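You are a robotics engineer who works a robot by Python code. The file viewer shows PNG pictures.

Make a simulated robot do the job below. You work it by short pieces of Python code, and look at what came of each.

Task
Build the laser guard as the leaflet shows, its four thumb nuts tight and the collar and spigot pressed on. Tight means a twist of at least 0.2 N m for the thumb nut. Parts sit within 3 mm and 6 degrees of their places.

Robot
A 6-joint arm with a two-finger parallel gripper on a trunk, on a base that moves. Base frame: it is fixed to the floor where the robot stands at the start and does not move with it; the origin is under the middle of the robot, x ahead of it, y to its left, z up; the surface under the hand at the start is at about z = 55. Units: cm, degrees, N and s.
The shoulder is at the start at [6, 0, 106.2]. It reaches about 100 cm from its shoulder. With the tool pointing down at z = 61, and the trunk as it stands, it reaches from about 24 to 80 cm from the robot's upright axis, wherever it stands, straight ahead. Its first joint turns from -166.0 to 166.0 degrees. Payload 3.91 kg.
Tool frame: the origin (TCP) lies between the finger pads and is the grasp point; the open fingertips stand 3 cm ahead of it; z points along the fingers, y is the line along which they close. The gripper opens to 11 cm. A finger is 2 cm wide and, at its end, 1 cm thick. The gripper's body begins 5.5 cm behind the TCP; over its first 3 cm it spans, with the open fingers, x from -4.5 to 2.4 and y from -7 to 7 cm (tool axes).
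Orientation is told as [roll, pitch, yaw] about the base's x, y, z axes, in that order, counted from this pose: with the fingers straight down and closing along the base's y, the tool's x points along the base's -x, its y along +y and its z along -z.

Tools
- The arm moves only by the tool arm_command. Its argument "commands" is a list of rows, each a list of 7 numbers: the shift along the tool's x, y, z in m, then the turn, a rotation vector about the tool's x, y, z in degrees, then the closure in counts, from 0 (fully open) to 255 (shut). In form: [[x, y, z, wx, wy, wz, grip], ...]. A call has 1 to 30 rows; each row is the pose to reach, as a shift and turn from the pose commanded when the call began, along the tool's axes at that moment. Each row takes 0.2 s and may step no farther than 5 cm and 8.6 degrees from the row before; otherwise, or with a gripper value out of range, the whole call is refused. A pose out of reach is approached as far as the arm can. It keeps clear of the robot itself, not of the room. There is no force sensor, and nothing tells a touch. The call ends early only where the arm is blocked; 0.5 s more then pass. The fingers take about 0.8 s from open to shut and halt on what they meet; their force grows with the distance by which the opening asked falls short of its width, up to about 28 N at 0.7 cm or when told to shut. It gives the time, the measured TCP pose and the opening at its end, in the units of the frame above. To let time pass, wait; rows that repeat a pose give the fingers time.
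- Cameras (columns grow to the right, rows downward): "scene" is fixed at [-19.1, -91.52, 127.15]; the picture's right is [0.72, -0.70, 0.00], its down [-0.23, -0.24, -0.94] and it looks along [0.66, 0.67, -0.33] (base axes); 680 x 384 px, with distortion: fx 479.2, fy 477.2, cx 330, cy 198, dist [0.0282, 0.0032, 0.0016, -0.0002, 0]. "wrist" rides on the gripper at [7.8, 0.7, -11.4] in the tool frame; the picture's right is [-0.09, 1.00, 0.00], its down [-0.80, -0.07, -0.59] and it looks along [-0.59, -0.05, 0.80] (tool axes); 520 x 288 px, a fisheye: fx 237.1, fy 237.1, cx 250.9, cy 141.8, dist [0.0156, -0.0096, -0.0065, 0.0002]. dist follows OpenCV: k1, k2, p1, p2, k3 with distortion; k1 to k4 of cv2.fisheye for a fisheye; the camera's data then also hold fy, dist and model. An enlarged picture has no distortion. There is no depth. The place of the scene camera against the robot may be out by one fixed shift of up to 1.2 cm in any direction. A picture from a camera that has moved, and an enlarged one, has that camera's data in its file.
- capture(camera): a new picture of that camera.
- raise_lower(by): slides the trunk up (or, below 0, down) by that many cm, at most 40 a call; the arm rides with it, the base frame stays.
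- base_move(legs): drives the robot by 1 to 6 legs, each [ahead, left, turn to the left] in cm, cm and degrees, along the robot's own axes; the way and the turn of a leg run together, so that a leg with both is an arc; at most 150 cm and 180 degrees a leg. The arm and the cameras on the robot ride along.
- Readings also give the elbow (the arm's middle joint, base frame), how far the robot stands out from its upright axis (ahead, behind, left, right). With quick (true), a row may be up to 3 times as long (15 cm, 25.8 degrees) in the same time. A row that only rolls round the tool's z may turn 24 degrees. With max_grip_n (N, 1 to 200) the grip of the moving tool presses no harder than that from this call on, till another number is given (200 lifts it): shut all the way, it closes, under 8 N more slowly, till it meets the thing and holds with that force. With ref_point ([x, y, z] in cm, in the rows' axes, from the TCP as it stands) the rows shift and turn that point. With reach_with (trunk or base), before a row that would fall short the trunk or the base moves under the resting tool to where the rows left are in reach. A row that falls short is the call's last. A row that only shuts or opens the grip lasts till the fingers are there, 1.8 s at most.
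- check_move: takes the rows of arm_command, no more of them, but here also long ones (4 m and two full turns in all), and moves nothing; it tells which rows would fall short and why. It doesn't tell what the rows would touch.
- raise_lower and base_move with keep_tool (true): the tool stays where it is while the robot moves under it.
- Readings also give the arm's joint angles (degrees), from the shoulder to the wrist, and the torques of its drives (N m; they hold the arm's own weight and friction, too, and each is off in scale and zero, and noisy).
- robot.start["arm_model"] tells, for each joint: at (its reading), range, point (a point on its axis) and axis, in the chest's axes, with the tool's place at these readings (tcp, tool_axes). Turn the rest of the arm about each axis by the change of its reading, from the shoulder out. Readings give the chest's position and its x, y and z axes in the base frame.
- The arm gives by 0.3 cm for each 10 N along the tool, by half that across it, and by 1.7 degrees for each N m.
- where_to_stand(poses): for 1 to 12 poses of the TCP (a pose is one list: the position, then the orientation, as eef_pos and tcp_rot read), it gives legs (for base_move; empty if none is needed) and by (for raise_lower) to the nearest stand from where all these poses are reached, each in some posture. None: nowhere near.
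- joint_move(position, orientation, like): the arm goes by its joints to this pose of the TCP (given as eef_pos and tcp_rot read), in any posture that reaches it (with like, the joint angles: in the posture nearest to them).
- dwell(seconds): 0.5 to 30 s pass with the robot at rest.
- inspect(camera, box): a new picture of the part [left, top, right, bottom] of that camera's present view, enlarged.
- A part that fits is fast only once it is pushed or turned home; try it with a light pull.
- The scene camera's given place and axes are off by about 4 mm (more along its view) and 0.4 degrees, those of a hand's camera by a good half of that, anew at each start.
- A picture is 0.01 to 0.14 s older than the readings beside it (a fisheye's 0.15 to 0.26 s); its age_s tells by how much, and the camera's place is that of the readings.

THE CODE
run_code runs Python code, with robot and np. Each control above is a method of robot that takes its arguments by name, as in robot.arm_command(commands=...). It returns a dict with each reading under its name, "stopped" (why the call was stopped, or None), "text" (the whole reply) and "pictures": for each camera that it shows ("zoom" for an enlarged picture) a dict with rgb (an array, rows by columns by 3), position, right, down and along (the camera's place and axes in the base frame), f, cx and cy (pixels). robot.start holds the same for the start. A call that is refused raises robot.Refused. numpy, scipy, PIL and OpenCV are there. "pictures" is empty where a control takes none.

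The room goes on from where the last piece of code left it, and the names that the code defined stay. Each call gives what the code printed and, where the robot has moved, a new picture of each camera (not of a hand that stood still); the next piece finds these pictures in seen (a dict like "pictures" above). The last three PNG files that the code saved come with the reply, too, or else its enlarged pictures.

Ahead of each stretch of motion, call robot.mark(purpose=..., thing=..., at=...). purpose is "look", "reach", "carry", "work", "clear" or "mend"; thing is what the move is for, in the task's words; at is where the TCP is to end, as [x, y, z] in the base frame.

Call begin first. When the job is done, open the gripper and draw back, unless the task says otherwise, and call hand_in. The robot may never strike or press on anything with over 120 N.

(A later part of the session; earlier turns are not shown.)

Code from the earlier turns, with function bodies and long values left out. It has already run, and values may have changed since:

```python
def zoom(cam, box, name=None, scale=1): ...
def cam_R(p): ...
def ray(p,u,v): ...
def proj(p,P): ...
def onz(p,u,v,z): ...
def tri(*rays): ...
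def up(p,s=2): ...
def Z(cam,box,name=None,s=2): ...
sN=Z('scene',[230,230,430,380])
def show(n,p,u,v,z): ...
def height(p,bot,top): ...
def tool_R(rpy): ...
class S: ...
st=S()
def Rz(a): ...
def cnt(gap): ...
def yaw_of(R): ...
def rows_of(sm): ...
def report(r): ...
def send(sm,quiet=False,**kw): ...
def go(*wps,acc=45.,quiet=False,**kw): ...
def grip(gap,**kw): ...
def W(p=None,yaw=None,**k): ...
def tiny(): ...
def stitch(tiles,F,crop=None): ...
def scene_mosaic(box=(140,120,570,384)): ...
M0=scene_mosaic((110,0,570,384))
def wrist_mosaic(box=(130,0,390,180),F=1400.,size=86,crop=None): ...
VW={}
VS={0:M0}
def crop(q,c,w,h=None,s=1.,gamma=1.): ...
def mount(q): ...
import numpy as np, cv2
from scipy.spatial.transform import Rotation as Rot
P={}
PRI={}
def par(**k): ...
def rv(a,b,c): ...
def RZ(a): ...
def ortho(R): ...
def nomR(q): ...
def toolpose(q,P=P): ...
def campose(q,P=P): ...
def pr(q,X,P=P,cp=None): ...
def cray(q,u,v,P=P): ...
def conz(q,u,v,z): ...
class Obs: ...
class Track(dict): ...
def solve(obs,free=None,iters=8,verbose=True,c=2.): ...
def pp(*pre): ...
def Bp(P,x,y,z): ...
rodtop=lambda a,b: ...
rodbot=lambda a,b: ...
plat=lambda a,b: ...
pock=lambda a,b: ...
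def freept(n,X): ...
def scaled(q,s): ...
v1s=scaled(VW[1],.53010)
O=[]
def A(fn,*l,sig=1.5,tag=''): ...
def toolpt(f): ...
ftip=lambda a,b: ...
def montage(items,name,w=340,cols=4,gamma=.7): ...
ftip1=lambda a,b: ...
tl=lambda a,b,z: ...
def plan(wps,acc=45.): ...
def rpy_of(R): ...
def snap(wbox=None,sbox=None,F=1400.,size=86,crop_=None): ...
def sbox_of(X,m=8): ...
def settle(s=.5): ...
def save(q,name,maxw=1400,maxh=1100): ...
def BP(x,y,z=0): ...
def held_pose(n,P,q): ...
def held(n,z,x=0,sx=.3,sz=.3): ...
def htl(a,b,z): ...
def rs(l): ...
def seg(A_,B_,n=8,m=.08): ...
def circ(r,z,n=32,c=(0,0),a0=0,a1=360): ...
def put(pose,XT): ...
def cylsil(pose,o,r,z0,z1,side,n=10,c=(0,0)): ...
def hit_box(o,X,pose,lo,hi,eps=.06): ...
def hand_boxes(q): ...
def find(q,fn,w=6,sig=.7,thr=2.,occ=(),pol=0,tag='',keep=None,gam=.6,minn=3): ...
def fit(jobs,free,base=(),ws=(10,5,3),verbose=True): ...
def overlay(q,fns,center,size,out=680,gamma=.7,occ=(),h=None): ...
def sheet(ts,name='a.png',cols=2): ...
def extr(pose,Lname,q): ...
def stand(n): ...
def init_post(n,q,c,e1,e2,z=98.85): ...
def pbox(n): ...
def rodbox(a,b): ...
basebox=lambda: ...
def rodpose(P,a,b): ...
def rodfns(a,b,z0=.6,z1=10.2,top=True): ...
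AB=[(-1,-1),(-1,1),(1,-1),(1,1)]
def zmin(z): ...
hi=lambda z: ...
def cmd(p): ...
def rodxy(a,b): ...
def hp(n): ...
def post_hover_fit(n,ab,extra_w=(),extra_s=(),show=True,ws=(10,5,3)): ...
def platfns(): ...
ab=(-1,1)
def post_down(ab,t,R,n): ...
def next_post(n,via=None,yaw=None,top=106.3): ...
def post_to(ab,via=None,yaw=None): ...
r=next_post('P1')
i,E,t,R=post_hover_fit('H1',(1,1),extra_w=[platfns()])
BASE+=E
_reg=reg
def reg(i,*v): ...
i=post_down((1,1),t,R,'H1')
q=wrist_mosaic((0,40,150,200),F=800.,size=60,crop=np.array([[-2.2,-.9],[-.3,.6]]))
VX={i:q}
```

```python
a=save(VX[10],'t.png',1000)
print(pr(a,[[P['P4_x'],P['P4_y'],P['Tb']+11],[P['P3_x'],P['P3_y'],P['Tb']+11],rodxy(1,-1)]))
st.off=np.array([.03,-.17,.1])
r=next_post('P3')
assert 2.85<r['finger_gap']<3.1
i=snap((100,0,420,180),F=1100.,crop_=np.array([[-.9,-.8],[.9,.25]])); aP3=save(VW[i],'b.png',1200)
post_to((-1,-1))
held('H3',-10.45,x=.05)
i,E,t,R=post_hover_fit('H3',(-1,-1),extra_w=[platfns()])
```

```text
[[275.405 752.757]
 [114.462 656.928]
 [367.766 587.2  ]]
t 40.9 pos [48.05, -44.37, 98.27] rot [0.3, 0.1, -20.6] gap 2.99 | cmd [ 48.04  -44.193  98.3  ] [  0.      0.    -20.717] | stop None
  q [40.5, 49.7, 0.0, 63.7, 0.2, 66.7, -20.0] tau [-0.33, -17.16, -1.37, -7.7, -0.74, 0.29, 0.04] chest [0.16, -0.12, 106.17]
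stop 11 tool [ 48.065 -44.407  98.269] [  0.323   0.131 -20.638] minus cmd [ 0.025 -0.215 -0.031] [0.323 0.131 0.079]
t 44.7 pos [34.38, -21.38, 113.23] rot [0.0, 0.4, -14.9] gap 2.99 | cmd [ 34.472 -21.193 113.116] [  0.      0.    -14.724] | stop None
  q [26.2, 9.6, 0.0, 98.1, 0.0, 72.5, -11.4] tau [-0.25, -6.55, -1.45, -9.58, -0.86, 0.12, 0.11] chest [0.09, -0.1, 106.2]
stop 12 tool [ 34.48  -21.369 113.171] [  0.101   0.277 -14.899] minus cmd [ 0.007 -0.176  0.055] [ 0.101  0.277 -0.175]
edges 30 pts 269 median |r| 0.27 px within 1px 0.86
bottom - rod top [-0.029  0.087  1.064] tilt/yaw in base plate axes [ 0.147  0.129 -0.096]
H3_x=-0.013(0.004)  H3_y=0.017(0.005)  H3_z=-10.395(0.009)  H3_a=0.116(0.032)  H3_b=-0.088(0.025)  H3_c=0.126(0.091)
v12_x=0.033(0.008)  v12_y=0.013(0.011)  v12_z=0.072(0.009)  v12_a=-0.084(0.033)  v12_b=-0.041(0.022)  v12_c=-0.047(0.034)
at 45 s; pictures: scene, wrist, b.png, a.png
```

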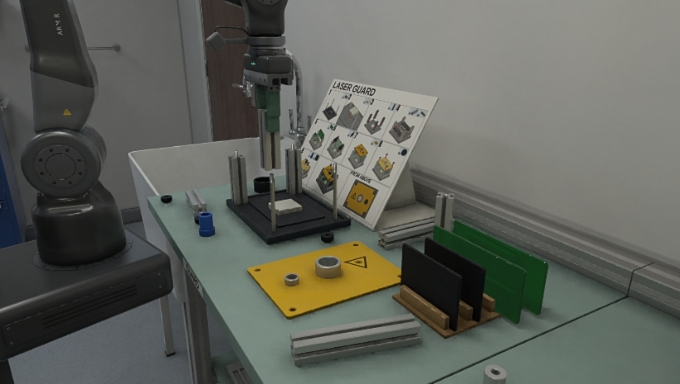

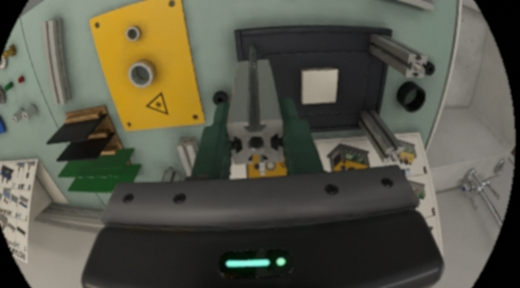

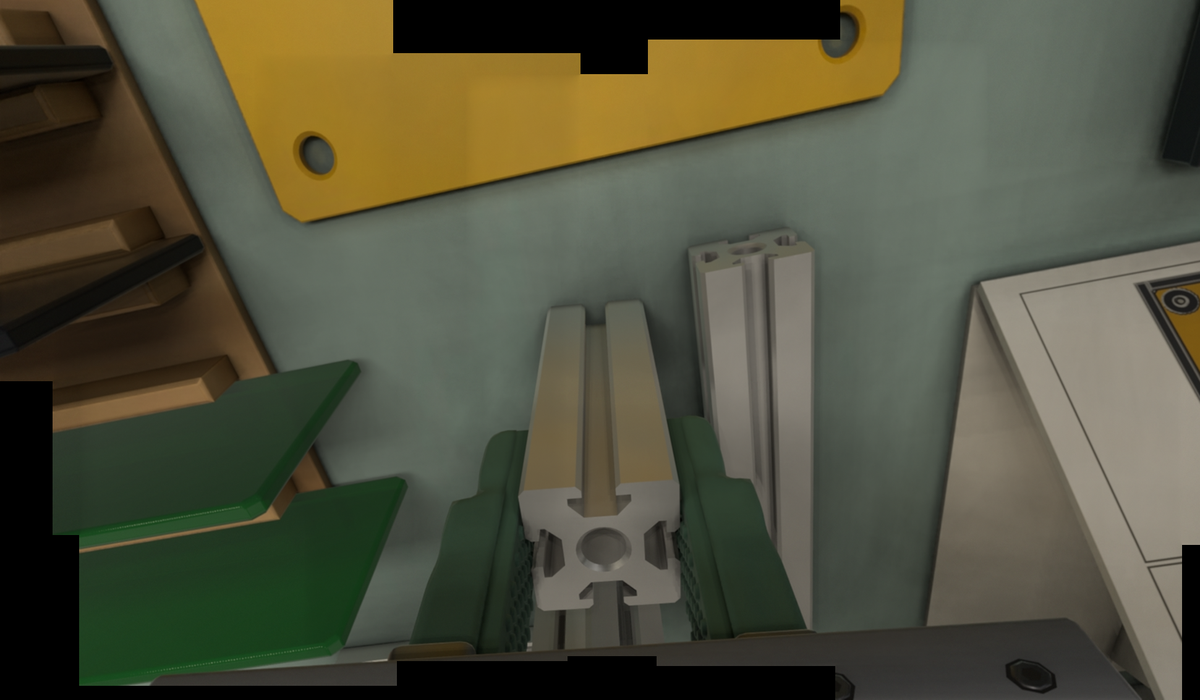

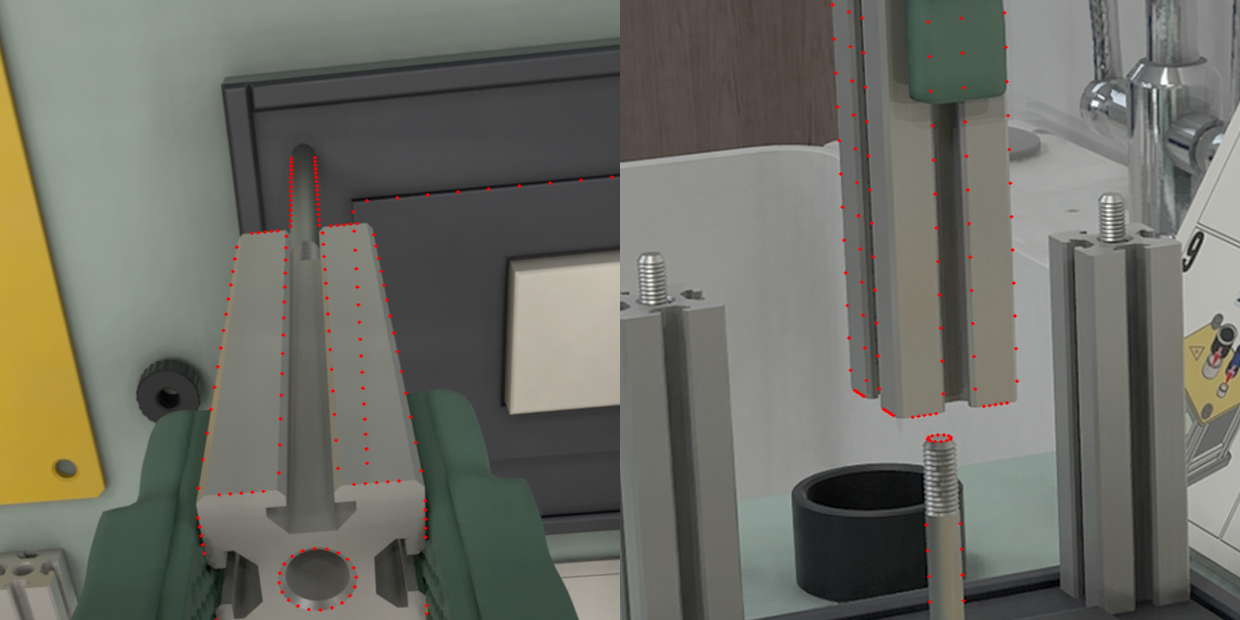

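```python
BASE+=E
q=wrist_mosaic((25,0,215,200),F=900.,size=60,crop=np.array([[-1.9,-1.0],[-.1,.45]])); q['id']=i; VX[i]=q
save(q,'b.png',1200)
q=wrist_mosaic((290,0,440,170),F=1100.,size=70,crop=np.array([[.1,-.9],[1.1,.2]])); q['id']=i; VX['12L']=q
i=post_down((-1,-1),t,R,'H3')
```

```text
t 48.2 pos [34.53, -21.5, 99.85] rot [0.0, 0.3, -14.8] gap 2.99 | cmd [ 34.501 -21.28   99.703] [  0.      0.    -14.628] | stop None
  q [26.4, 22.0, 0.0, 109.6, -0.1, 48.7, -11.5] tau [-0.69, -8.63, -1.29, -5.98, -0.61, 0.0, 0.05] chest [0.12, -0.09, 106.2]
stop 13 tool [ 34.513 -21.481  99.732] [  0.024   0.278 -14.952] minus cmd [ 0.012 -0.201  0.029] [ 0.024  0.278 -0.324]
at 48 s; pictures: scene, wrist, b.png, a.png
```

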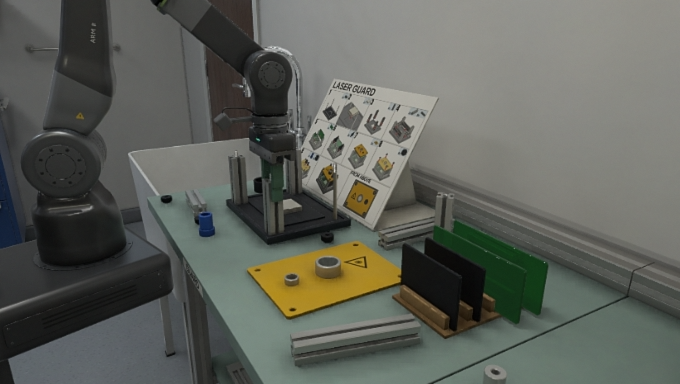

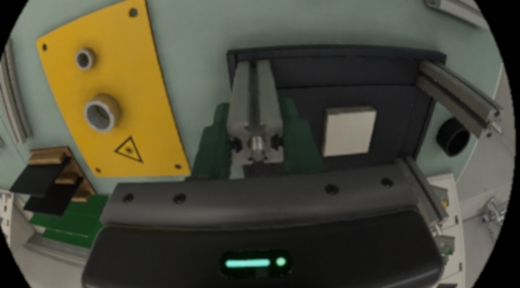

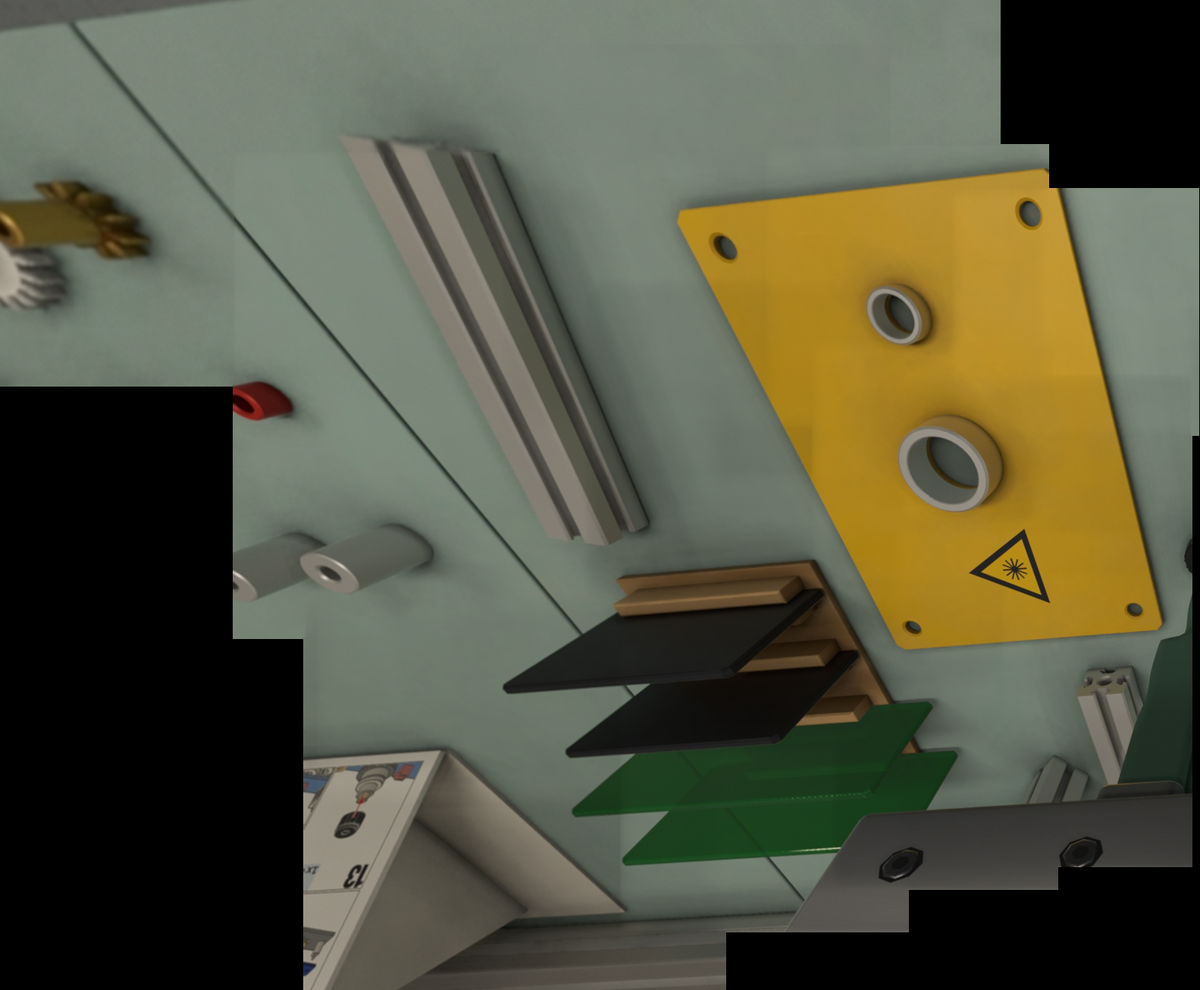

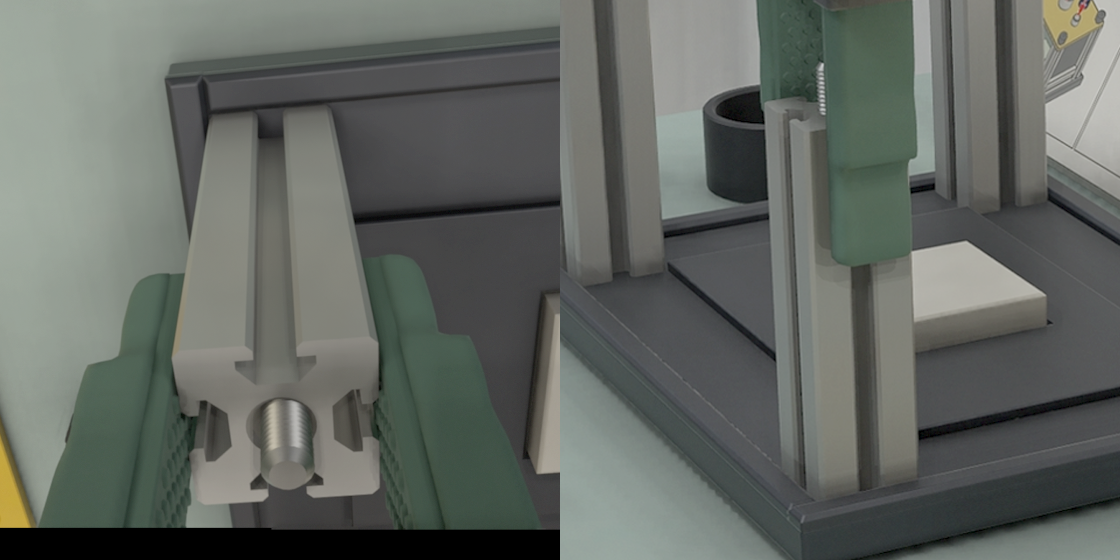

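```python
st.off=np.array([.03,-.2,-.03])
r=next_post('P4')
assert 2.85<r['finger_gap']<3.1
i=snap((70,0,430,180),F=1100.,crop_=np.array([[-1.1,-.8],[1.1,.25]])); aP4=save(VW[i],'b.png',1200)
st.off=np.array([.04,-.16,.05])
post_to((1,-1))
held('H4',-10.42,x=.0)
i,E,t,R=post_hover_fit('H4',(1,-1),extra_w=[platfns()])
q=wrist_mosaic((40,0,215,200),F=1000.,size=66,crop=np.array([[-1.5,-.9],[-.1,.45]])); q['id']=i; VX[i]=q
save(q,'c.png',1100)
```

```text
t 54.6 pos [54.12, -47.43, 98.44] rot [0.0, 0.1, 27.4] gap 3.01 | cmd [ 54.119 -47.169  98.43 ] [ 0.     0.    27.291] | stop None
  q [39.0, 57.6, 0.0, 47.7, -0.1, 74.7, -66.4] tau [-1.54, -20.29, -1.66, -8.74, -0.87, -0.14, 0.14] chest [0.07, -0.28, 106.21]
stop 14 tool [ 54.094 -47.284  98.505] [ 0.164  0.17  27.396] minus cmd [-0.025 -0.114  0.075] [0.164 0.17  0.105]
t 57.7 pos [48.0, -25.0, 113.28] rot [0.0, 0.2, -14.7] gap 3.01 | cmd [ 48.008 -24.809 113.035] [  0.      0.    -14.724] | stop None
  q [23.0, 26.2, 0.0, 77.4, -0.1, 76.6, -8.3] tau [-1.18, -12.16, -1.36, -9.52, -0.87, 0.14, 0.06] chest [0.12, -0.12, 106.25]
stop 15 tool [ 48.15  -24.868 113.274] [ -0.023   0.193 -14.668] minus cmd [ 0.142 -0.059  0.239] [-0.023  0.193  0.057]
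edges 33 pts 286 median |r| 0.29 px within 1px 0.80
bottom - rod top [-0.096  0.081  0.938] tilt/yaw in base plate axes [-0.029  0.154  0.259]
H4_x=-0.058(0.004)  H4_y=0.013(0.005)  H4_z=-10.513(0.008)  H4_a=0.071(0.028)  H4_b=-0.031(0.025)  H4_c=0.145(0.082)
v15_x=-0.107(0.010)  v15_y=-0.037(0.010)  v15_z=-0.038(0.009)  v15_a=-0.078(0.029)  v15_b=0.011(0.048)  v15_c=0.057(0.049)
at 58 s; pictures: scene, wrist, b.png, a.png, c.png
```

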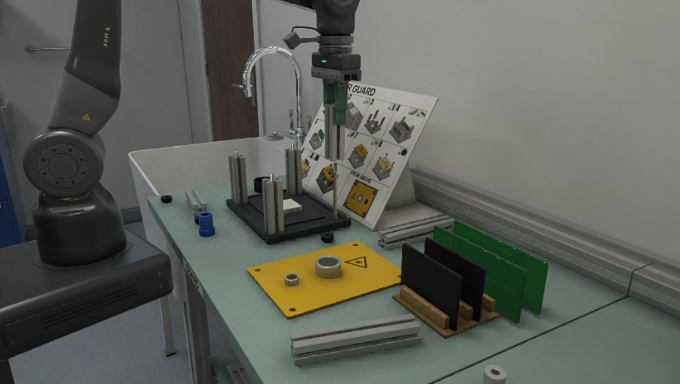

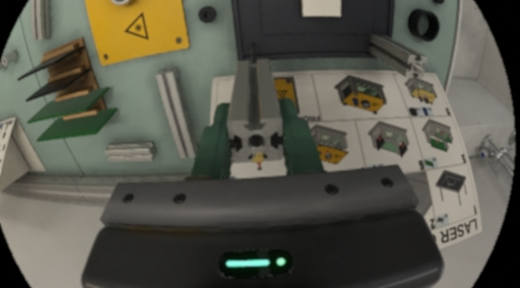

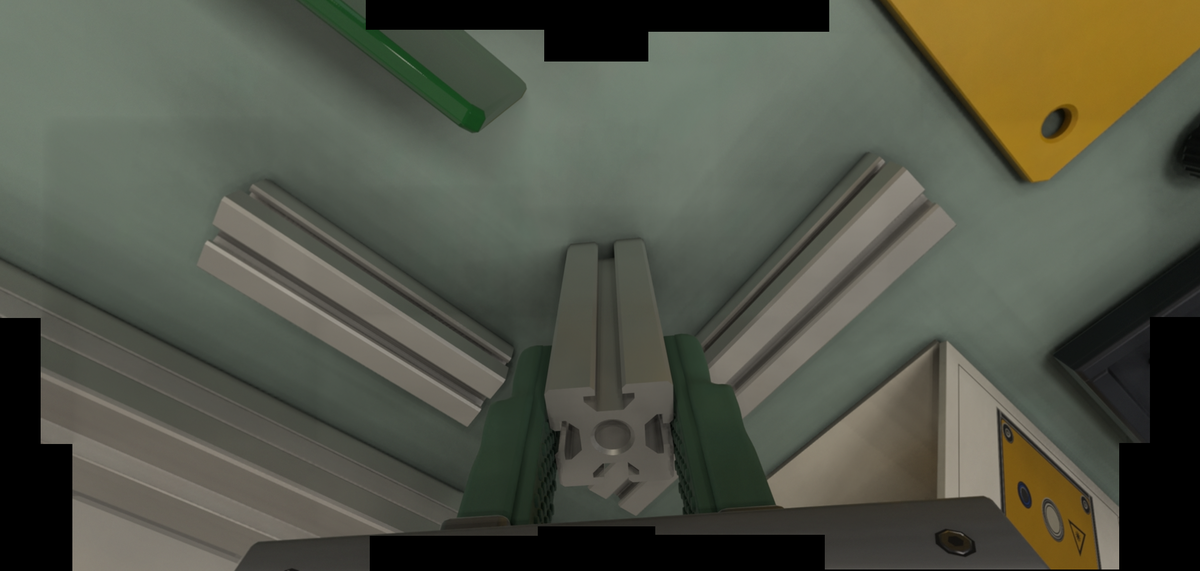

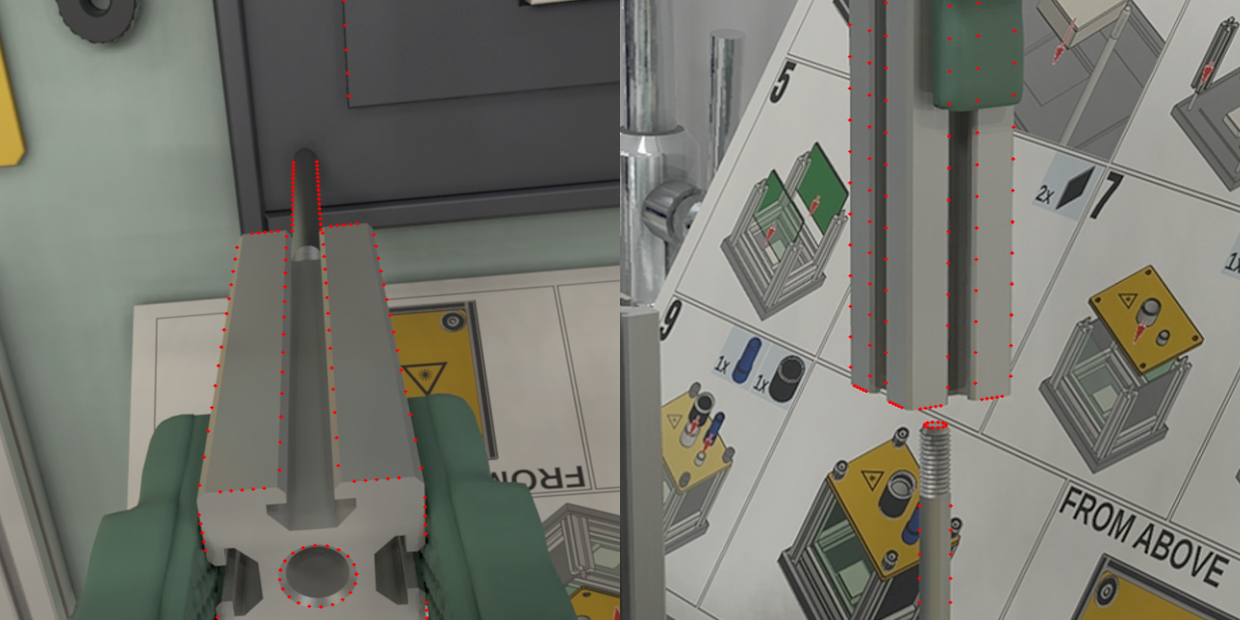

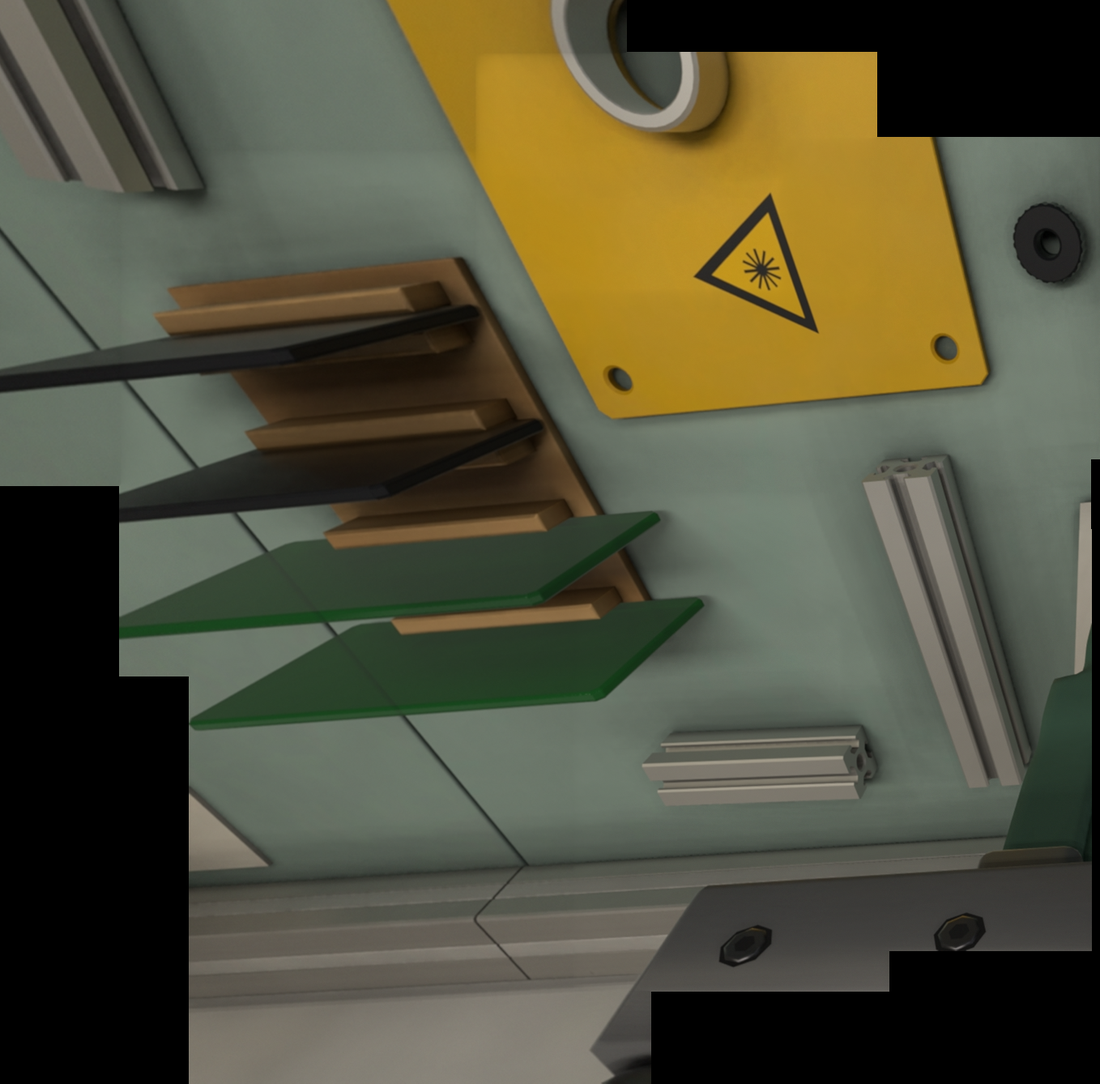

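```python
BASE+=E
i=post_down((1,-1),t,R,'H4')
c15=save(VX[15],'t.png',1100); c12=save(VX[12],'t.png',1200); tiny()
par(Ll=(16.9,.2),Ls=(10.9,.2))
RY=np.array([[0,0,1.],[0,1,0],[-1,0,0]])  # local z -> +x
def lying(n,L): 
    def f(P,q=None):
        R=RZ(P[n+'_yaw'])@RY; return np.array([P[n+'_x'],P[n+'_y'],P['Tb']+1.5])-R[:,2]*P[L]/2,R
    return f
def init_rail(n,q,pts):
    X=np.array([conz(q,*p,P['Tb']+3) for p in pts]); c_=X.mean(0); d=X[2:].mean(0)-X[:2].mean(0)
    par(**{n+'_x':c_[0],n+'_y':c_[1],n+'_yaw':np.degrees(np.arctan2(d[1],d[0]))}); print(n,c_,np.linalg.norm(d),P[n+'_yaw'])
init_rail('RA',c15,[(864,483),(931,477),(970,787),(1020,783)])
init_rail('RB',c15,[(642,764),(662,805),(845,757),(858,797)])
init_rail('RC',sN,[(477,533),(497,597),(1098,429),(1141,484)])
init_rail('RD',v1s,[(779,170),(770,246),(1028,207),(1004,276)])
J=[]
for n,L,vs in (('RA','Ll',[VX[15],VW[14],VW[11]]),('RB','Ls',[VX[15],VW[14]]),('RC','Ll',[M0,VX[12]]),('RD','Ls',[M0,VW[1],VW[0]])):
    for q in vs:
        oc=hand_boxes(q)+[(toolpose(q),(-1.6,-1.6,-.7),(1.6,1.6,10.6))] if q['cam']=='wrist' and q['id']>1 else []
        J.append((q,(lambda n=n,L=L,q=q:extr(lying(n,L),L,q)),oc))
ER=fit(J,lambda k:k[0]=='R' or k in('Ll','Ls') or k[:4] in('v14_','v11_'),ws=(8,5,3))
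pp('R','L','v14','v11')
sheet([overlay(VX[15],extr(lying('RA','Ll'),'Ll',VX[15])+extr(lying('RB','Ls'),'Ls',VX[15]),[56,-47,90],640,out=560),overlay(M0,extr(lying('RC','Ll'),'Ll',M0),[P['RC_x'],P['RC_y'],89.5],860,out=560)],'b.png');
w,s=VW[i],VS[i]; rb=rodxy(1,-1)-[0,0,12.3]; sheet([overlay(w,[],rb+[0,0,6],900,out=460,gamma=.6),overlay(s,[],rb+[0,0,6],480,out=460,gamma=.6)]);
```

```text
t 61.2 pos [48.02, -25.05, 99.96] rot [0.1, 0.2, -15.1] gap 3.01 | cmd [ 48.104 -24.89   99.747] [  0.      0.    -14.984] | stop None
  q [23.1, 35.3, 0.0, 87.4, 0.0, 57.2, -8.0] tau [0.42, -12.42, -1.46, -5.5, -0.96, 0.21, 0.09] chest [0.13, -0.1, 106.26]
stop 16 tool [ 48.028 -24.998  99.988] [  0.068   0.084 -15.069] minus cmd [-0.076 -0.107  0.241] [ 0.068  0.084 -0.085]
RA [ 54.984 -41.26   90.962] 16.838191194473435 -14.942374096227699
RB [ 58.446 -55.743  90.962] 11.028888794247212 73.16824201936956
RC [ 20.822 -56.051  90.962] 16.91533916443627 -28.79418916142072
RD [32.179  4.741 90.962] 10.905109479285091 69.93742165635382
edges 148 pts 1190 median |r| 0.49 px within 1px 0.76
RA_x=54.936(0.004)  RA_y=-41.347(0.005)  RA_yaw=-14.839(0.036)  RB_x=58.515(0.005)  RB_y=-55.763(0.006)  RB_yaw=73.095(0.046)  RC_x=20.814(0.003)  RC_y=-56.058(0.003)  RC_yaw=-29.223(0.034)  RD_x=32.226(0.002)  RD_y=4.729(0.003)  RD_yaw=70.484(0.027)
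Lp=10.990(0.009)  Ll=16.904(0.004)  Ls=10.908(0.004)
v14_x=0.206(0.009)  v14_y=-0.169(0.012)  v14_z=-0.007(0.008)  v14_a=-0.008(0.049)  v14_b=0.009(0.052)  v14_c=0.032(0.023)
v11_x=-0.007(0.015)  v11_y=-0.046(0.011)  v11_z=0.137(0.030)  v11_a=0.017(0.055)  v11_b=0.049(0.054)  v11_c=-0.008(0.044)
at 61 s; pictures: scene, wrist, b.png, a.png
```

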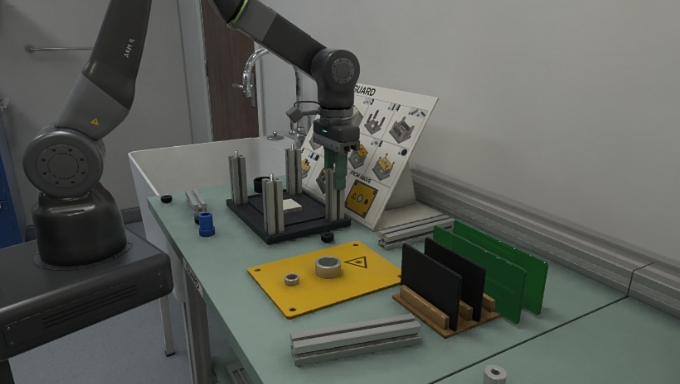

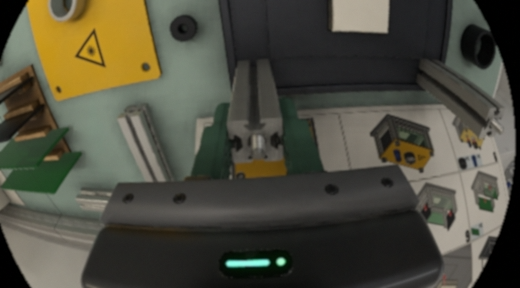

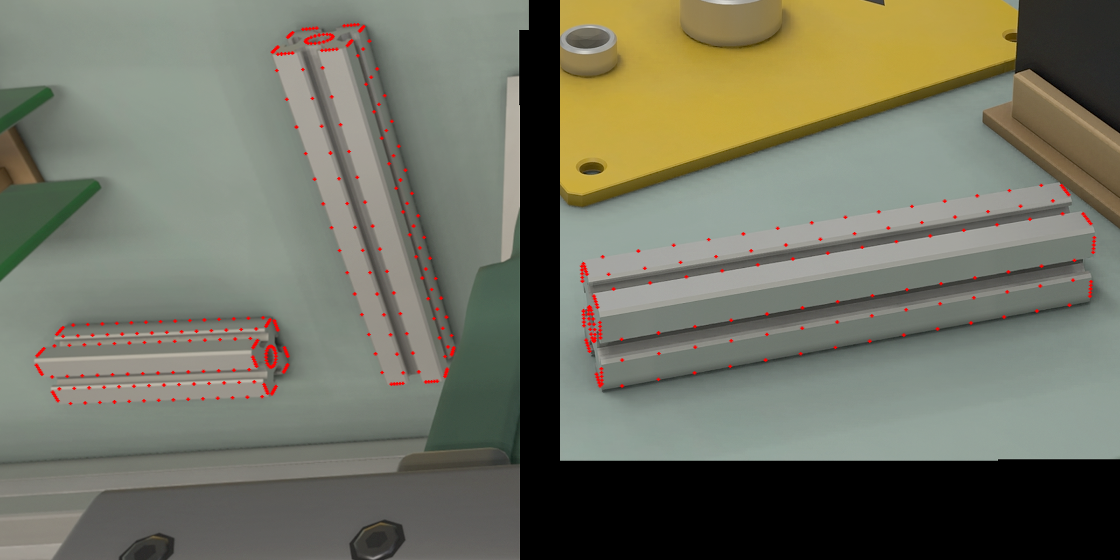

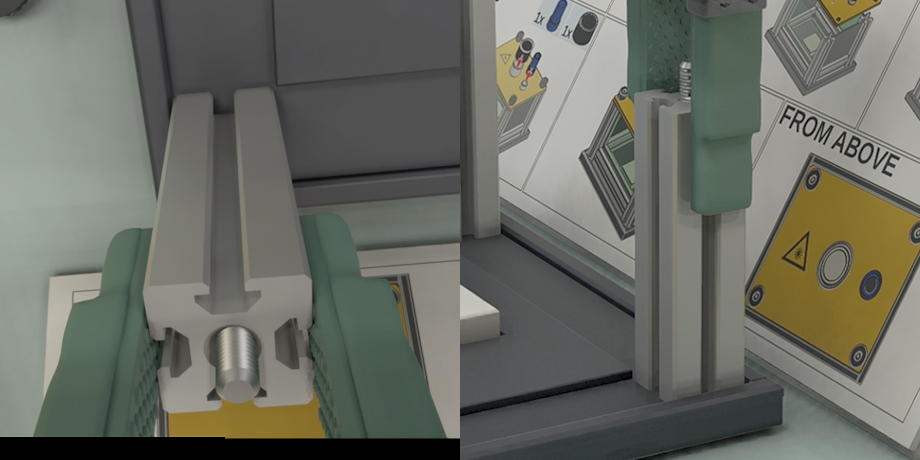

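```python
par(D_x=31.95,D_y=-39.6,D_yaw=-14.3,Dt=(.5,.1),Dh=(.6,.05),Dhi=(.45,.05),Dro=(2.2,.1),Dri=(1.8,.1),Drh=(2.0,.3),Dsx=(-6.5,.3),Dso=(1.15,.1),Dsi=(.85,.1),Dsh=(1.2,.3),Da=(11.5,.05),Db=(8.5,.05))
def lidflat(P,q=None): return np.array([P['D_x'],P['D_y'],P['Tb']]),RZ(P['D_yaw'])
def lidfns(pose,q,holes=True,rings=True,outline=True):
    f=[]; t,R=pose(P,q); o=(campose(q)[0]-t)@R
    if holes:
        for a,b in AB: f.append(lambda P,q,o,a=a,b=b:put(pose(P,q),circ(P['Dh'],P['Dt'],24,(a*10,b*7))))
    if rings:
        f.append(lambda P,q,o:put(pose(P,q),circ(P['Dri'],P['Dt']+P['Drh'],40)))
        f.append(lambda P,q,o:put(pose(P,q),circ(P['Dsi'],P['Dt']+P['Dsh'],24,(P['Dsx'],0))))
        for s in (-1,1):
            f.append(lambda P,q,o,s=s:cylsil(pose(P,q),o,P['Dro'],P['Dt']+.3,P['Dt']+P['Drh']-.3,s,6))
            f.append(lambda P,q,o,s=s:cylsil(pose(P,q),o,P['Dso'],P['Dt']+.2,P['Dt']+P['Dsh']-.25,s,5,(P['Dsx'],0)))
    if outline:
        for s in (-1,1):
            f.append(lambda P,q,o,s=s:put(pose(P,q),seg((s*P['Da'],-7.8,P['Dt']),(s*P['Da'],7.8,P['Dt']),24,.01)))
            f.append(lambda P,q,o,s=s:put(pose(P,q),seg((-10.8,s*P['Db'],P['Dt']),(10.8,s*P['Db'],P['Dt']),30,.01)))
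    return f
n0=len(O)
lh=lambda a,b:(lambda P,q,o=None:put(lidflat(P),(np.array([[a*10,b*7,P['Dt']]]),np.zeros((1,3))))[0])
rc=lambda P,q,o=None:put(lidflat(P),(np.array([[0,0,P['Dt']+P['Drh']]]),np.zeros((1,3))))[0]
sc_=lambda P,q,o=None:put(lidflat(P),(np.array([[P['Dsx'],0,P['Dt']+P['Dsh']]]),np.zeros((1,3))))[0]
tmp=[Obs(c12,lh(-1,-1),(723,246)),Obs(c12,lh(-1,1),(1028,213)),Obs(c12,lh(1,-1),(912,627)),Obs(c12,lh(1,1),(1133,609)),Obs(c12,rc,(945,468)),Obs(c12,sc_,(895,314)),Obs(sN,rc,(669,160)),Obs(sN,sc_,(484,239)),
Obs(sN,lh(-1,1),(308,206)),Obs(sN,lh(1,1),(810,77)),Obs(sN,lh(-1,-1),(487,408))]
solve(tmp,lambda k:k[0]=='D'); pp('D')
def hw(q,post=False): return hand_boxes(q)+([(toolpose(q),(-1.6,-1.6,-.7),(1.6,1.6,10.6))] if post else [])
JL=[(q,(lambda q=q:lidfns(lidflat,q)),hw(q,q['id']>5) if q['cam']=='wrist' else [((np.array([36,-57,88.]),RZ(-14.7)),(-3,-7,0),(3,7,9))]) for q in (M0,VX[12],VX[15],VW[11],VW[14],VW[1],VW[0])]
EL=fit(JL,lambda k:k[0]=='D',ws=(5,3)); pp('D')
solve(BASE+EL+ER,None,c=1.5); EL=fit(JL+J,None,base=BASE,ws=(3,))
pp('s','w','B','T','D','R','L'); 
for k in (0,1,2,4,7,9,11,12,14,15): print(k,np.round([P['v%d_%s'%(k,a)] for a in 'xyzabc'],3))
sheet([overlay(VX[12],lidfns(lidflat,VX[12]),[31.9,-39.6,89],760,out=680),overlay(M0,lidfns(lidflat,M0),[31.9,-39.6,89],1000,out=680)]);
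```

```text
rms 0.92
D_x=31.707(0.016)  D_y=-39.582(0.017)  D_yaw=-14.876(0.084)  Dt=0.557(0.020)  Dh=0.600(0.000)  Dhi=0.450(0.000)  Dro=2.200(0.000)  Dri=1.800(0.000)  Drh=2.262(0.042)  Dsx=-6.726(0.034)  Dso=1.150(0.000)  Dsi=0.850(0.000)  Dsh=1.204(0.040)  Da=11.500(0.000)  Db=8.500(0.000)
edges 55 pts 962 median |r| 0.68 px within 1px 0.67
D_x=31.734(0.002)  D_y=-39.608(0.002)  D_yaw=-14.792(0.012)  Dt=0.561(0.003)  Dh=0.565(0.002)  Dhi=0.450(0.000)  Dro=2.202(0.004)  Dri=1.718(0.005)  Drh=2.195(0.008)  Dsx=-6.797(0.004)  Dso=1.193(0.004)  Dsi=0.902(0.005)  Dsh=1.182(0.008)  Da=11.503(0.002)  Db=8.511(0.003)
rms 0.67
edges 200 pts 2162 median |r| 0.34 px within 1px 0.83
sx=0.431(0.083)  sy=0.205(0.088)  sz=1.139(0.066)  sa=-0.347(0.011)  sb=0.153(0.047)  sc=0.147(0.020)  sf=0.999(0.001)  spt_x=26.328(0.039)  spt_y=-9.671(0.045)  spt_z=92.310(0.066)
wx=0.319(0.014)  wy=-0.236(0.012)  wz=0.099(0.049)  wa=0.005(0.026)  wb=-0.157(0.036)  wc=0.104(0.040)  wf=1.001(0.001)
Bx=43.807(0.028)  By=-13.498(0.027)  Byaw=-14.778(0.049)  Bf=1.300(0.010)  Bh=12.309(0.028)  Bdx=6.998(0.003)  Bdy=9.993(0.003)  Bpx=5.419(0.008)  Bpy=8.394(0.004)  Bph=0.353(0.029)  Bk=2.975(0.007)  Br=0.394(0.001)  Brt=0.273(0.003)
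T=88.171(0.062)  Tb=87.947(0.054)
D_x=31.721(0.034)  D_y=-39.545(0.029)  D_yaw=-14.872(0.050)  Dt=0.578(0.005)  Dh=0.581(0.002)  Dhi=0.450(0.000)  Dro=2.197(0.003)  Dri=1.715(0.005)  Drh=2.191(0.008)  Dsx=-6.784(0.005)  Dso=1.190(0.004)  Dsi=0.901(0.006)  Dsh=1.188(0.009)  Da=11.485(0.003)  Db=8.494(0.004)
RA_x=54.856(0.035)  RA_y=-41.307(0.030)  RA_yaw=-14.907(0.058)  RB_x=58.393(0.044)  RB_y=-55.704(0.033)  RB_yaw=72.981(0.066)  RC_x=20.822(0.044)  RC_y=-55.949(0.035)  RC_yaw=-29.240(0.058)  RD_x=32.245(0.033)  RD_y=4.744(0.029)  RD_yaw=70.432(0.054)
Lp=10.994(0.004)  Ll=16.879(0.008)  Ls=10.900(0.006)
0 [ 0.086  0.01  -0.042 -0.032  0.022  0.003]
1 [ 0.005  0.024 -0.065  0.097 -0.027  0.019]
2 [ 0.019 -0.057  0.003  0.005  0.004 -0.009]
4 [-0.047  0.105 -0.006  0.015  0.009  0.007]
7 [-0.068 -0.038 -0.023 -0.005  0.016  0.012]
9 [ 0.015  0.048  0.156 -0.065  0.033  0.062]
11 [-0.058  0.006  0.091 -0.013  0.047  0.027]
12 [ 0.045  0.038  0.027 -0.045 -0.025  0.009]
14 [ 0.115 -0.103 -0.077 -0.004 -0.087 -0.088]
15 [-0.114 -0.026 -0.097 -0.015  0.035 -0.044]
at 61 s; pictures: a.png
```

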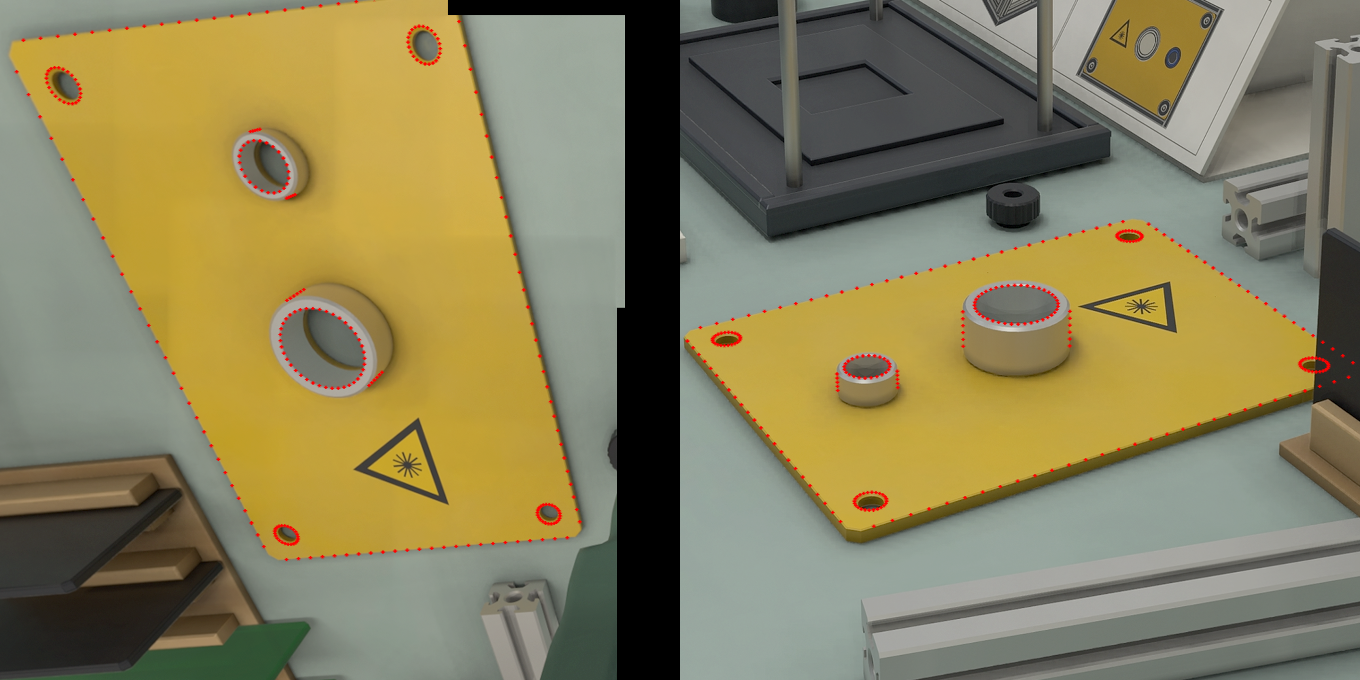

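```python
BASE+=EL
def toB(X): return (np.atleast_2d(X)-[P['Bx'],P['By'],0])@RZ(P['Byaw'])
def onplane(q,u,v,p0,n):
    o,d=cray(q,u,v); return o+d*((p0-o)@n)/(d@n)
m3=scaled(M0,1/3); ey=RZ(P['Byaw'])[:,1]; ex=RZ(P['Byaw'])[:,0]
br=conz(m3,529,465,P['Tb']); bl=conz(m3,358,362,P['Tb']); print('leaflet bottom',toB(br),toB(bl))
print('top right',toB(onplane(m3,659,198,br,ey)),'top left',toB(onplane(m3,450,159,bl,ey)))
s0=conz(c15,527,865,P['Tb']); print('trunking foot',toB(s0),toB(conz(c15,900,843,P['Tb'])),'top',toB(onplane(c15,476,917,s0,ey)),'wall',toB(onplane(c15,529,978,s0,ey)))
for n in ('RA','RB','RC','RD'): print(n,toB([P[n+'_x'],P[n+'_y'],0]))
# gripper body corners (front lower edge) from the wrist picture, x=+2.4 in tool
t_,R_=toolpose(aP4)
for u,v in ((250,542),(990,497)): print((onplane(aP4,u,v,t_+R_[:,0]*2.3,R_[:,0])-t_)@R_)
for n,yw in (('RA',P['RA_yaw']),('RB',P['RB_yaw']),('RC',P['RC_yaw'])):
    print(n,robot.check_move(commands=rows_of(np.array([[P[n+'_x'],P[n+'_y'],108,0,0,yw,4.6],[P[n+'_x'],P[n+'_y'],92.1,0,0,yw,4.6]])))['text'])
tiny()
```

```text
leaflet bottom [[ 12.712 -16.14   87.947]] [[12.343 24.58  87.947]]
top right [[ 27.741 -16.14  114.155]] top left [[ 26.952  24.58  114.428]]
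trunking foot [[ 32.603 -56.882  87.947]] [[ 32.764 -32.411  87.947]] top [[ 32.515 -56.882  92.302]] wall [[ 38.118 -56.882  92.486]]
RA [[ 17.777 -24.07    0.   ]]
RB [[ 24.87  -37.089   0.   ]]
RC [[-11.397 -46.909   0.   ]]
RD [[-15.832  14.69    0.   ]]
[ 2.3   -5.535 -5.553]
[ 2.3    5.495 -5.589]
RA every row is in reach
RB would fall short: row 1 (row 1: joint 3 at its end (1 is at the shoulder); short by 0.6 cm and 1.0 degrees; another posture of the arm reaches the last pose; with reach_with the robot looks for a place from which the rows are in reach)
RC every row is in reach
at 61 s; pictures: scene, wrist
```

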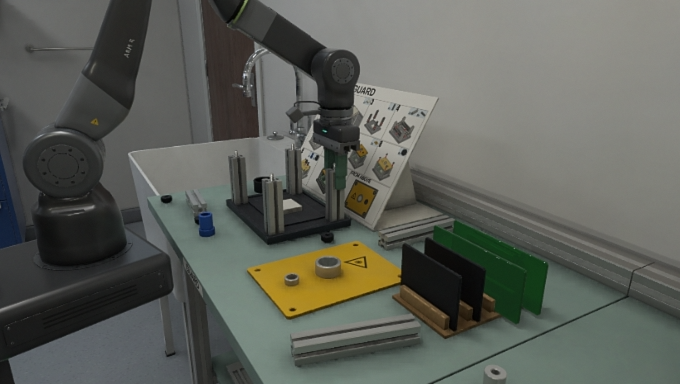

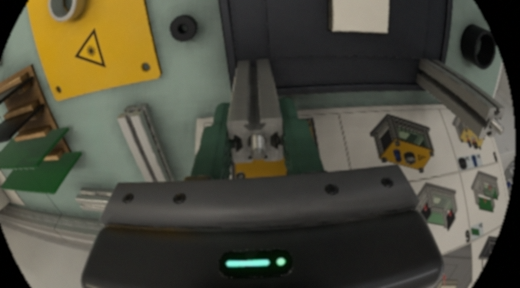

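```python
QN={(-1,-1):'Qnr',(-1,1):'Qnl',(1,-1):'Qfr',(1,1):'Qfl'}
for ab,n in QN.items(): par(**{n+'_x':(0,.04),n+'_y':(0,.04),n+'_yaw':(0,1.)})
def qpose(ab):
    n=QN[ab]; return lambda P,q=None:(Bp(P,ab[0]*P['Bdx']+P[n+'_x'],ab[1]*P['Bdy']+P[n+'_y'],0),RZ(P['Byaw']+P[n+'_yaw']))
def qbox(ab): return (qpose(ab)(P),(-1.5,-1.5,0),(1.5,1.5,11))
def hrail(n,L):
    def f(P,q):
        t,R=held_pose(n,P,q); R=R@RY; return t-R[:,2]*P[L]/2,R
    return f
def rail_pick(n,wps,yaw=None):
    g=np.array([P[n+'_x'],P[n+'_y'],P['Tb']+4.25]); yw=P[n+'_yaw'] if yaw is None else yaw
    robot.mark(purpose='reach',thing='rail',at=g.round(1).tolist())
    sm=plan(wps+[W(cmd(g+[0,0,5.5]),yw,r=2),W(cmd(g),v=10)]); r=send(np.vstack([sm,np.r_[sm[-1,:6],0]]))
    assert 2.85<r['finger_gap']<3.1 and not r['stopped']
def rodtopfns(ab):
    a,b=ab; return [lambda P,q,o:put(rodpose(P,a,b),circ(P['Brt'],P['Bh'],12))]
def rail_fit(n,L,ends,mid,show=True,ws=(8,4,2.5),others=()):
    i=snap((150,0,350,180),sbox_of([rodxy(*ends[0])+[0,0,5],rodxy(*ends[1])+[0,0,5],rodxy(*ends[0])-[0,0,13],rodxy(*ends[1])-[0,0,13]],12)); w,s=VW[i],VS[i]
    w2=zoom('wrist',[195,0,305,8]); w2.update({k:w[k] for k in('cam','id','gap','tcp','rot')}); VX[i]=w2
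    hb=lambda q:(hrail(n,L)(P,q),(-1.5,-1.5,0),(1.5,1.5,P[L]))
    J=[]
    for q in (w,w2,s):
        J.append((q,(lambda q=q:extr(hrail(n,L),L,q)),(lambda q=q:hand_boxes(q)+[qbox(e) for e in AB]+[rodbox(*e) for e in AB])))
        for e in (AB if q is s else ends):
            J.append((q,(lambda q=q,e=e:extr(qpose(e),'Lp',q)),(lambda q=q,e=e:hand_boxes(q)+[hb(q),basebox(),rodbox(*e)]+[qbox(k) for k in AB if k!=e]+list(others))))
        if q is not s: J.append((q,sum([rodtopfns(e) for e in ends],[])+platfns(),(lambda q=q:hand_boxes(q)+[hb(q)]+[qbox(k) for k in AB]+list(others))))
    E=fit(J,lambda k:k.startswith(n+'_') or k.startswith('v%d_'%i) or k[0]=='Q',base=EQ,ws=ws)
    pp(n+'_','v%d_'%i); pp(*[QN[e] for e in ends])
    t,R=held_pose(n,P,w); tb=toB(t)[0]; e=Rot.from_matrix(RZ(-P['Byaw'])@R).as_euler('xyz',degrees=True)
    pc=[toB(qpose(k)(P)[0])[0] for k in ends]; ax=int(abs(pc[0][1]-pc[1][1])>abs(pc[0][0]-pc[1][0]))
    tg=np.array(mid,float); tg[ax]=(pc[0][ax]+pc[1][ax])/2
    print('rail centre (plate)',tb,'target',tg,'err',tb[:2]-tg,'bottom above post top %.2f'%(t[2]-1.5-(P['T']+P['Bf']+11)),'angles',e,'play %.3f'%(abs(pc[0][ax]-pc[1][ax])-3-P[L]))
    if show:
        e0=qpose(ends[0])(P)[0]+[0,0,11]
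        fs=lambda q:extr(hrail(n,L),L,q)+sum([extr(qpose(k),'Lp',q) for k in ends],[])
        sheet([overlay(w2,fs(w2),e0+(t-e0)*.22,w2['f']*.42,out=600,occ=hand_boxes(w2)+[hb(w2)]),overlay(s,fs(s),t-[0,0,1.5],560,out=760,h=442,occ=hand_boxes(s)+[hb(s)])])
    return i,E,RZ(P['Byaw'])@np.r_[tg-tb[:2],0],t[2]-1.5-(P['T']+P['Bf']),e
EQ=[]
robot.mark(purpose='clear',thing='post',at=(st.P+[0,0,6]).round(1).tolist())
grip(4.6,quiet=True)
st.off=np.array([.03,-.18,.05])
rail_pick('RA',[W([st.P[0],st.P[1],107],r=2),W(cmd(BP(17.3,-23.3,104)),r=4)])
robot.mark(purpose='carry',thing='long rail',at=BP(7,0,93.7).round(1).tolist())
st.off=np.array([.04,-.08,.13]); yw=P['Byaw']+90
r=go(W(st.P+[0,0,8],r=3),W(cmd(BP(9,-22,108.5)),8,r=4),W(cmd(BP(7,-8,108.5)),65,r=4),W(cmd(BP(7,0,108)),yw,r=1),W(cmd(BP(7,0,105.5)),v=6)); settle()
held('HA',-2.75,sx=.2)
i,E,d,h,e=rail_fit('HA','Ll',[(1,-1),(1,1)],(7,0))
```

```text
t 66.1 pos [54.68, -41.21, 92.2] rot [0.0, 0.2, -15.1] gap 2.96 | cmd [ 54.826 -41.127  92.147] [  0.      0.    -14.907] | stop None
  q [34.4, 57.4, 0.0, 59.6, -0.1, 62.9, -19.3] tau [-0.23, -18.39, -1.05, -7.74, -0.7, 0.01, 0.03] chest [0.17, -0.28, 106.31]
t 70.5 pos [50.48, -15.34, 105.32] rot [-0.1, -0.1, 75.4] gap 2.96 | cmd [ 50.535 -15.204 105.37 ] [ 0.     0.    75.222] | stop None
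  q [11.1, 28.8, 0.0, 87.3, 0.0, 63.8, -86.4] tau [-0.61, -13.11, -0.89, -8.41, -0.89, -0.05, 0.12] chest [0.08, -0.08, 106.21]
stop 17 tool [ 50.477 -15.354 105.395] [ 0.053 -0.045 75.243] minus cmd [-0.058 -0.15   0.025] [ 0.053 -0.045  0.021]
edges 70 pts 554 median |r| 0.18 px within 1px 0.97
HA_x=0.077(0.002)  HA_y=-0.005(0.004)  HA_z=-2.729(0.009)  HA_a=-0.233(0.146)  HA_b=-0.087(0.042)  HA_c=0.103(0.019)
v17_x=0.054(0.006)  v17_y=-0.027(0.005)  v17_z=0.035(0.010)  v17_a=0.009(0.025)  v17_b=0.102(0.029)  v17_c=0.011(0.026)
Qfr_x=-0.066(0.005)  Qfr_y=-0.039(0.011)  Qfr_yaw=-0.157(0.220)
Qfl_x=0.048(0.010)  Qfl_y=-0.044(0.021)  Qfl_yaw=0.354(0.305)
rail centre (plate) [  6.981  -0.028 102.701] target [ 7.    -0.041] err [-0.019  0.014] bottom above post top 0.73 angles [-0.079 -0.114 90.135] play 0.102
at 71 s; pictures: scene, wrist, a.png
```

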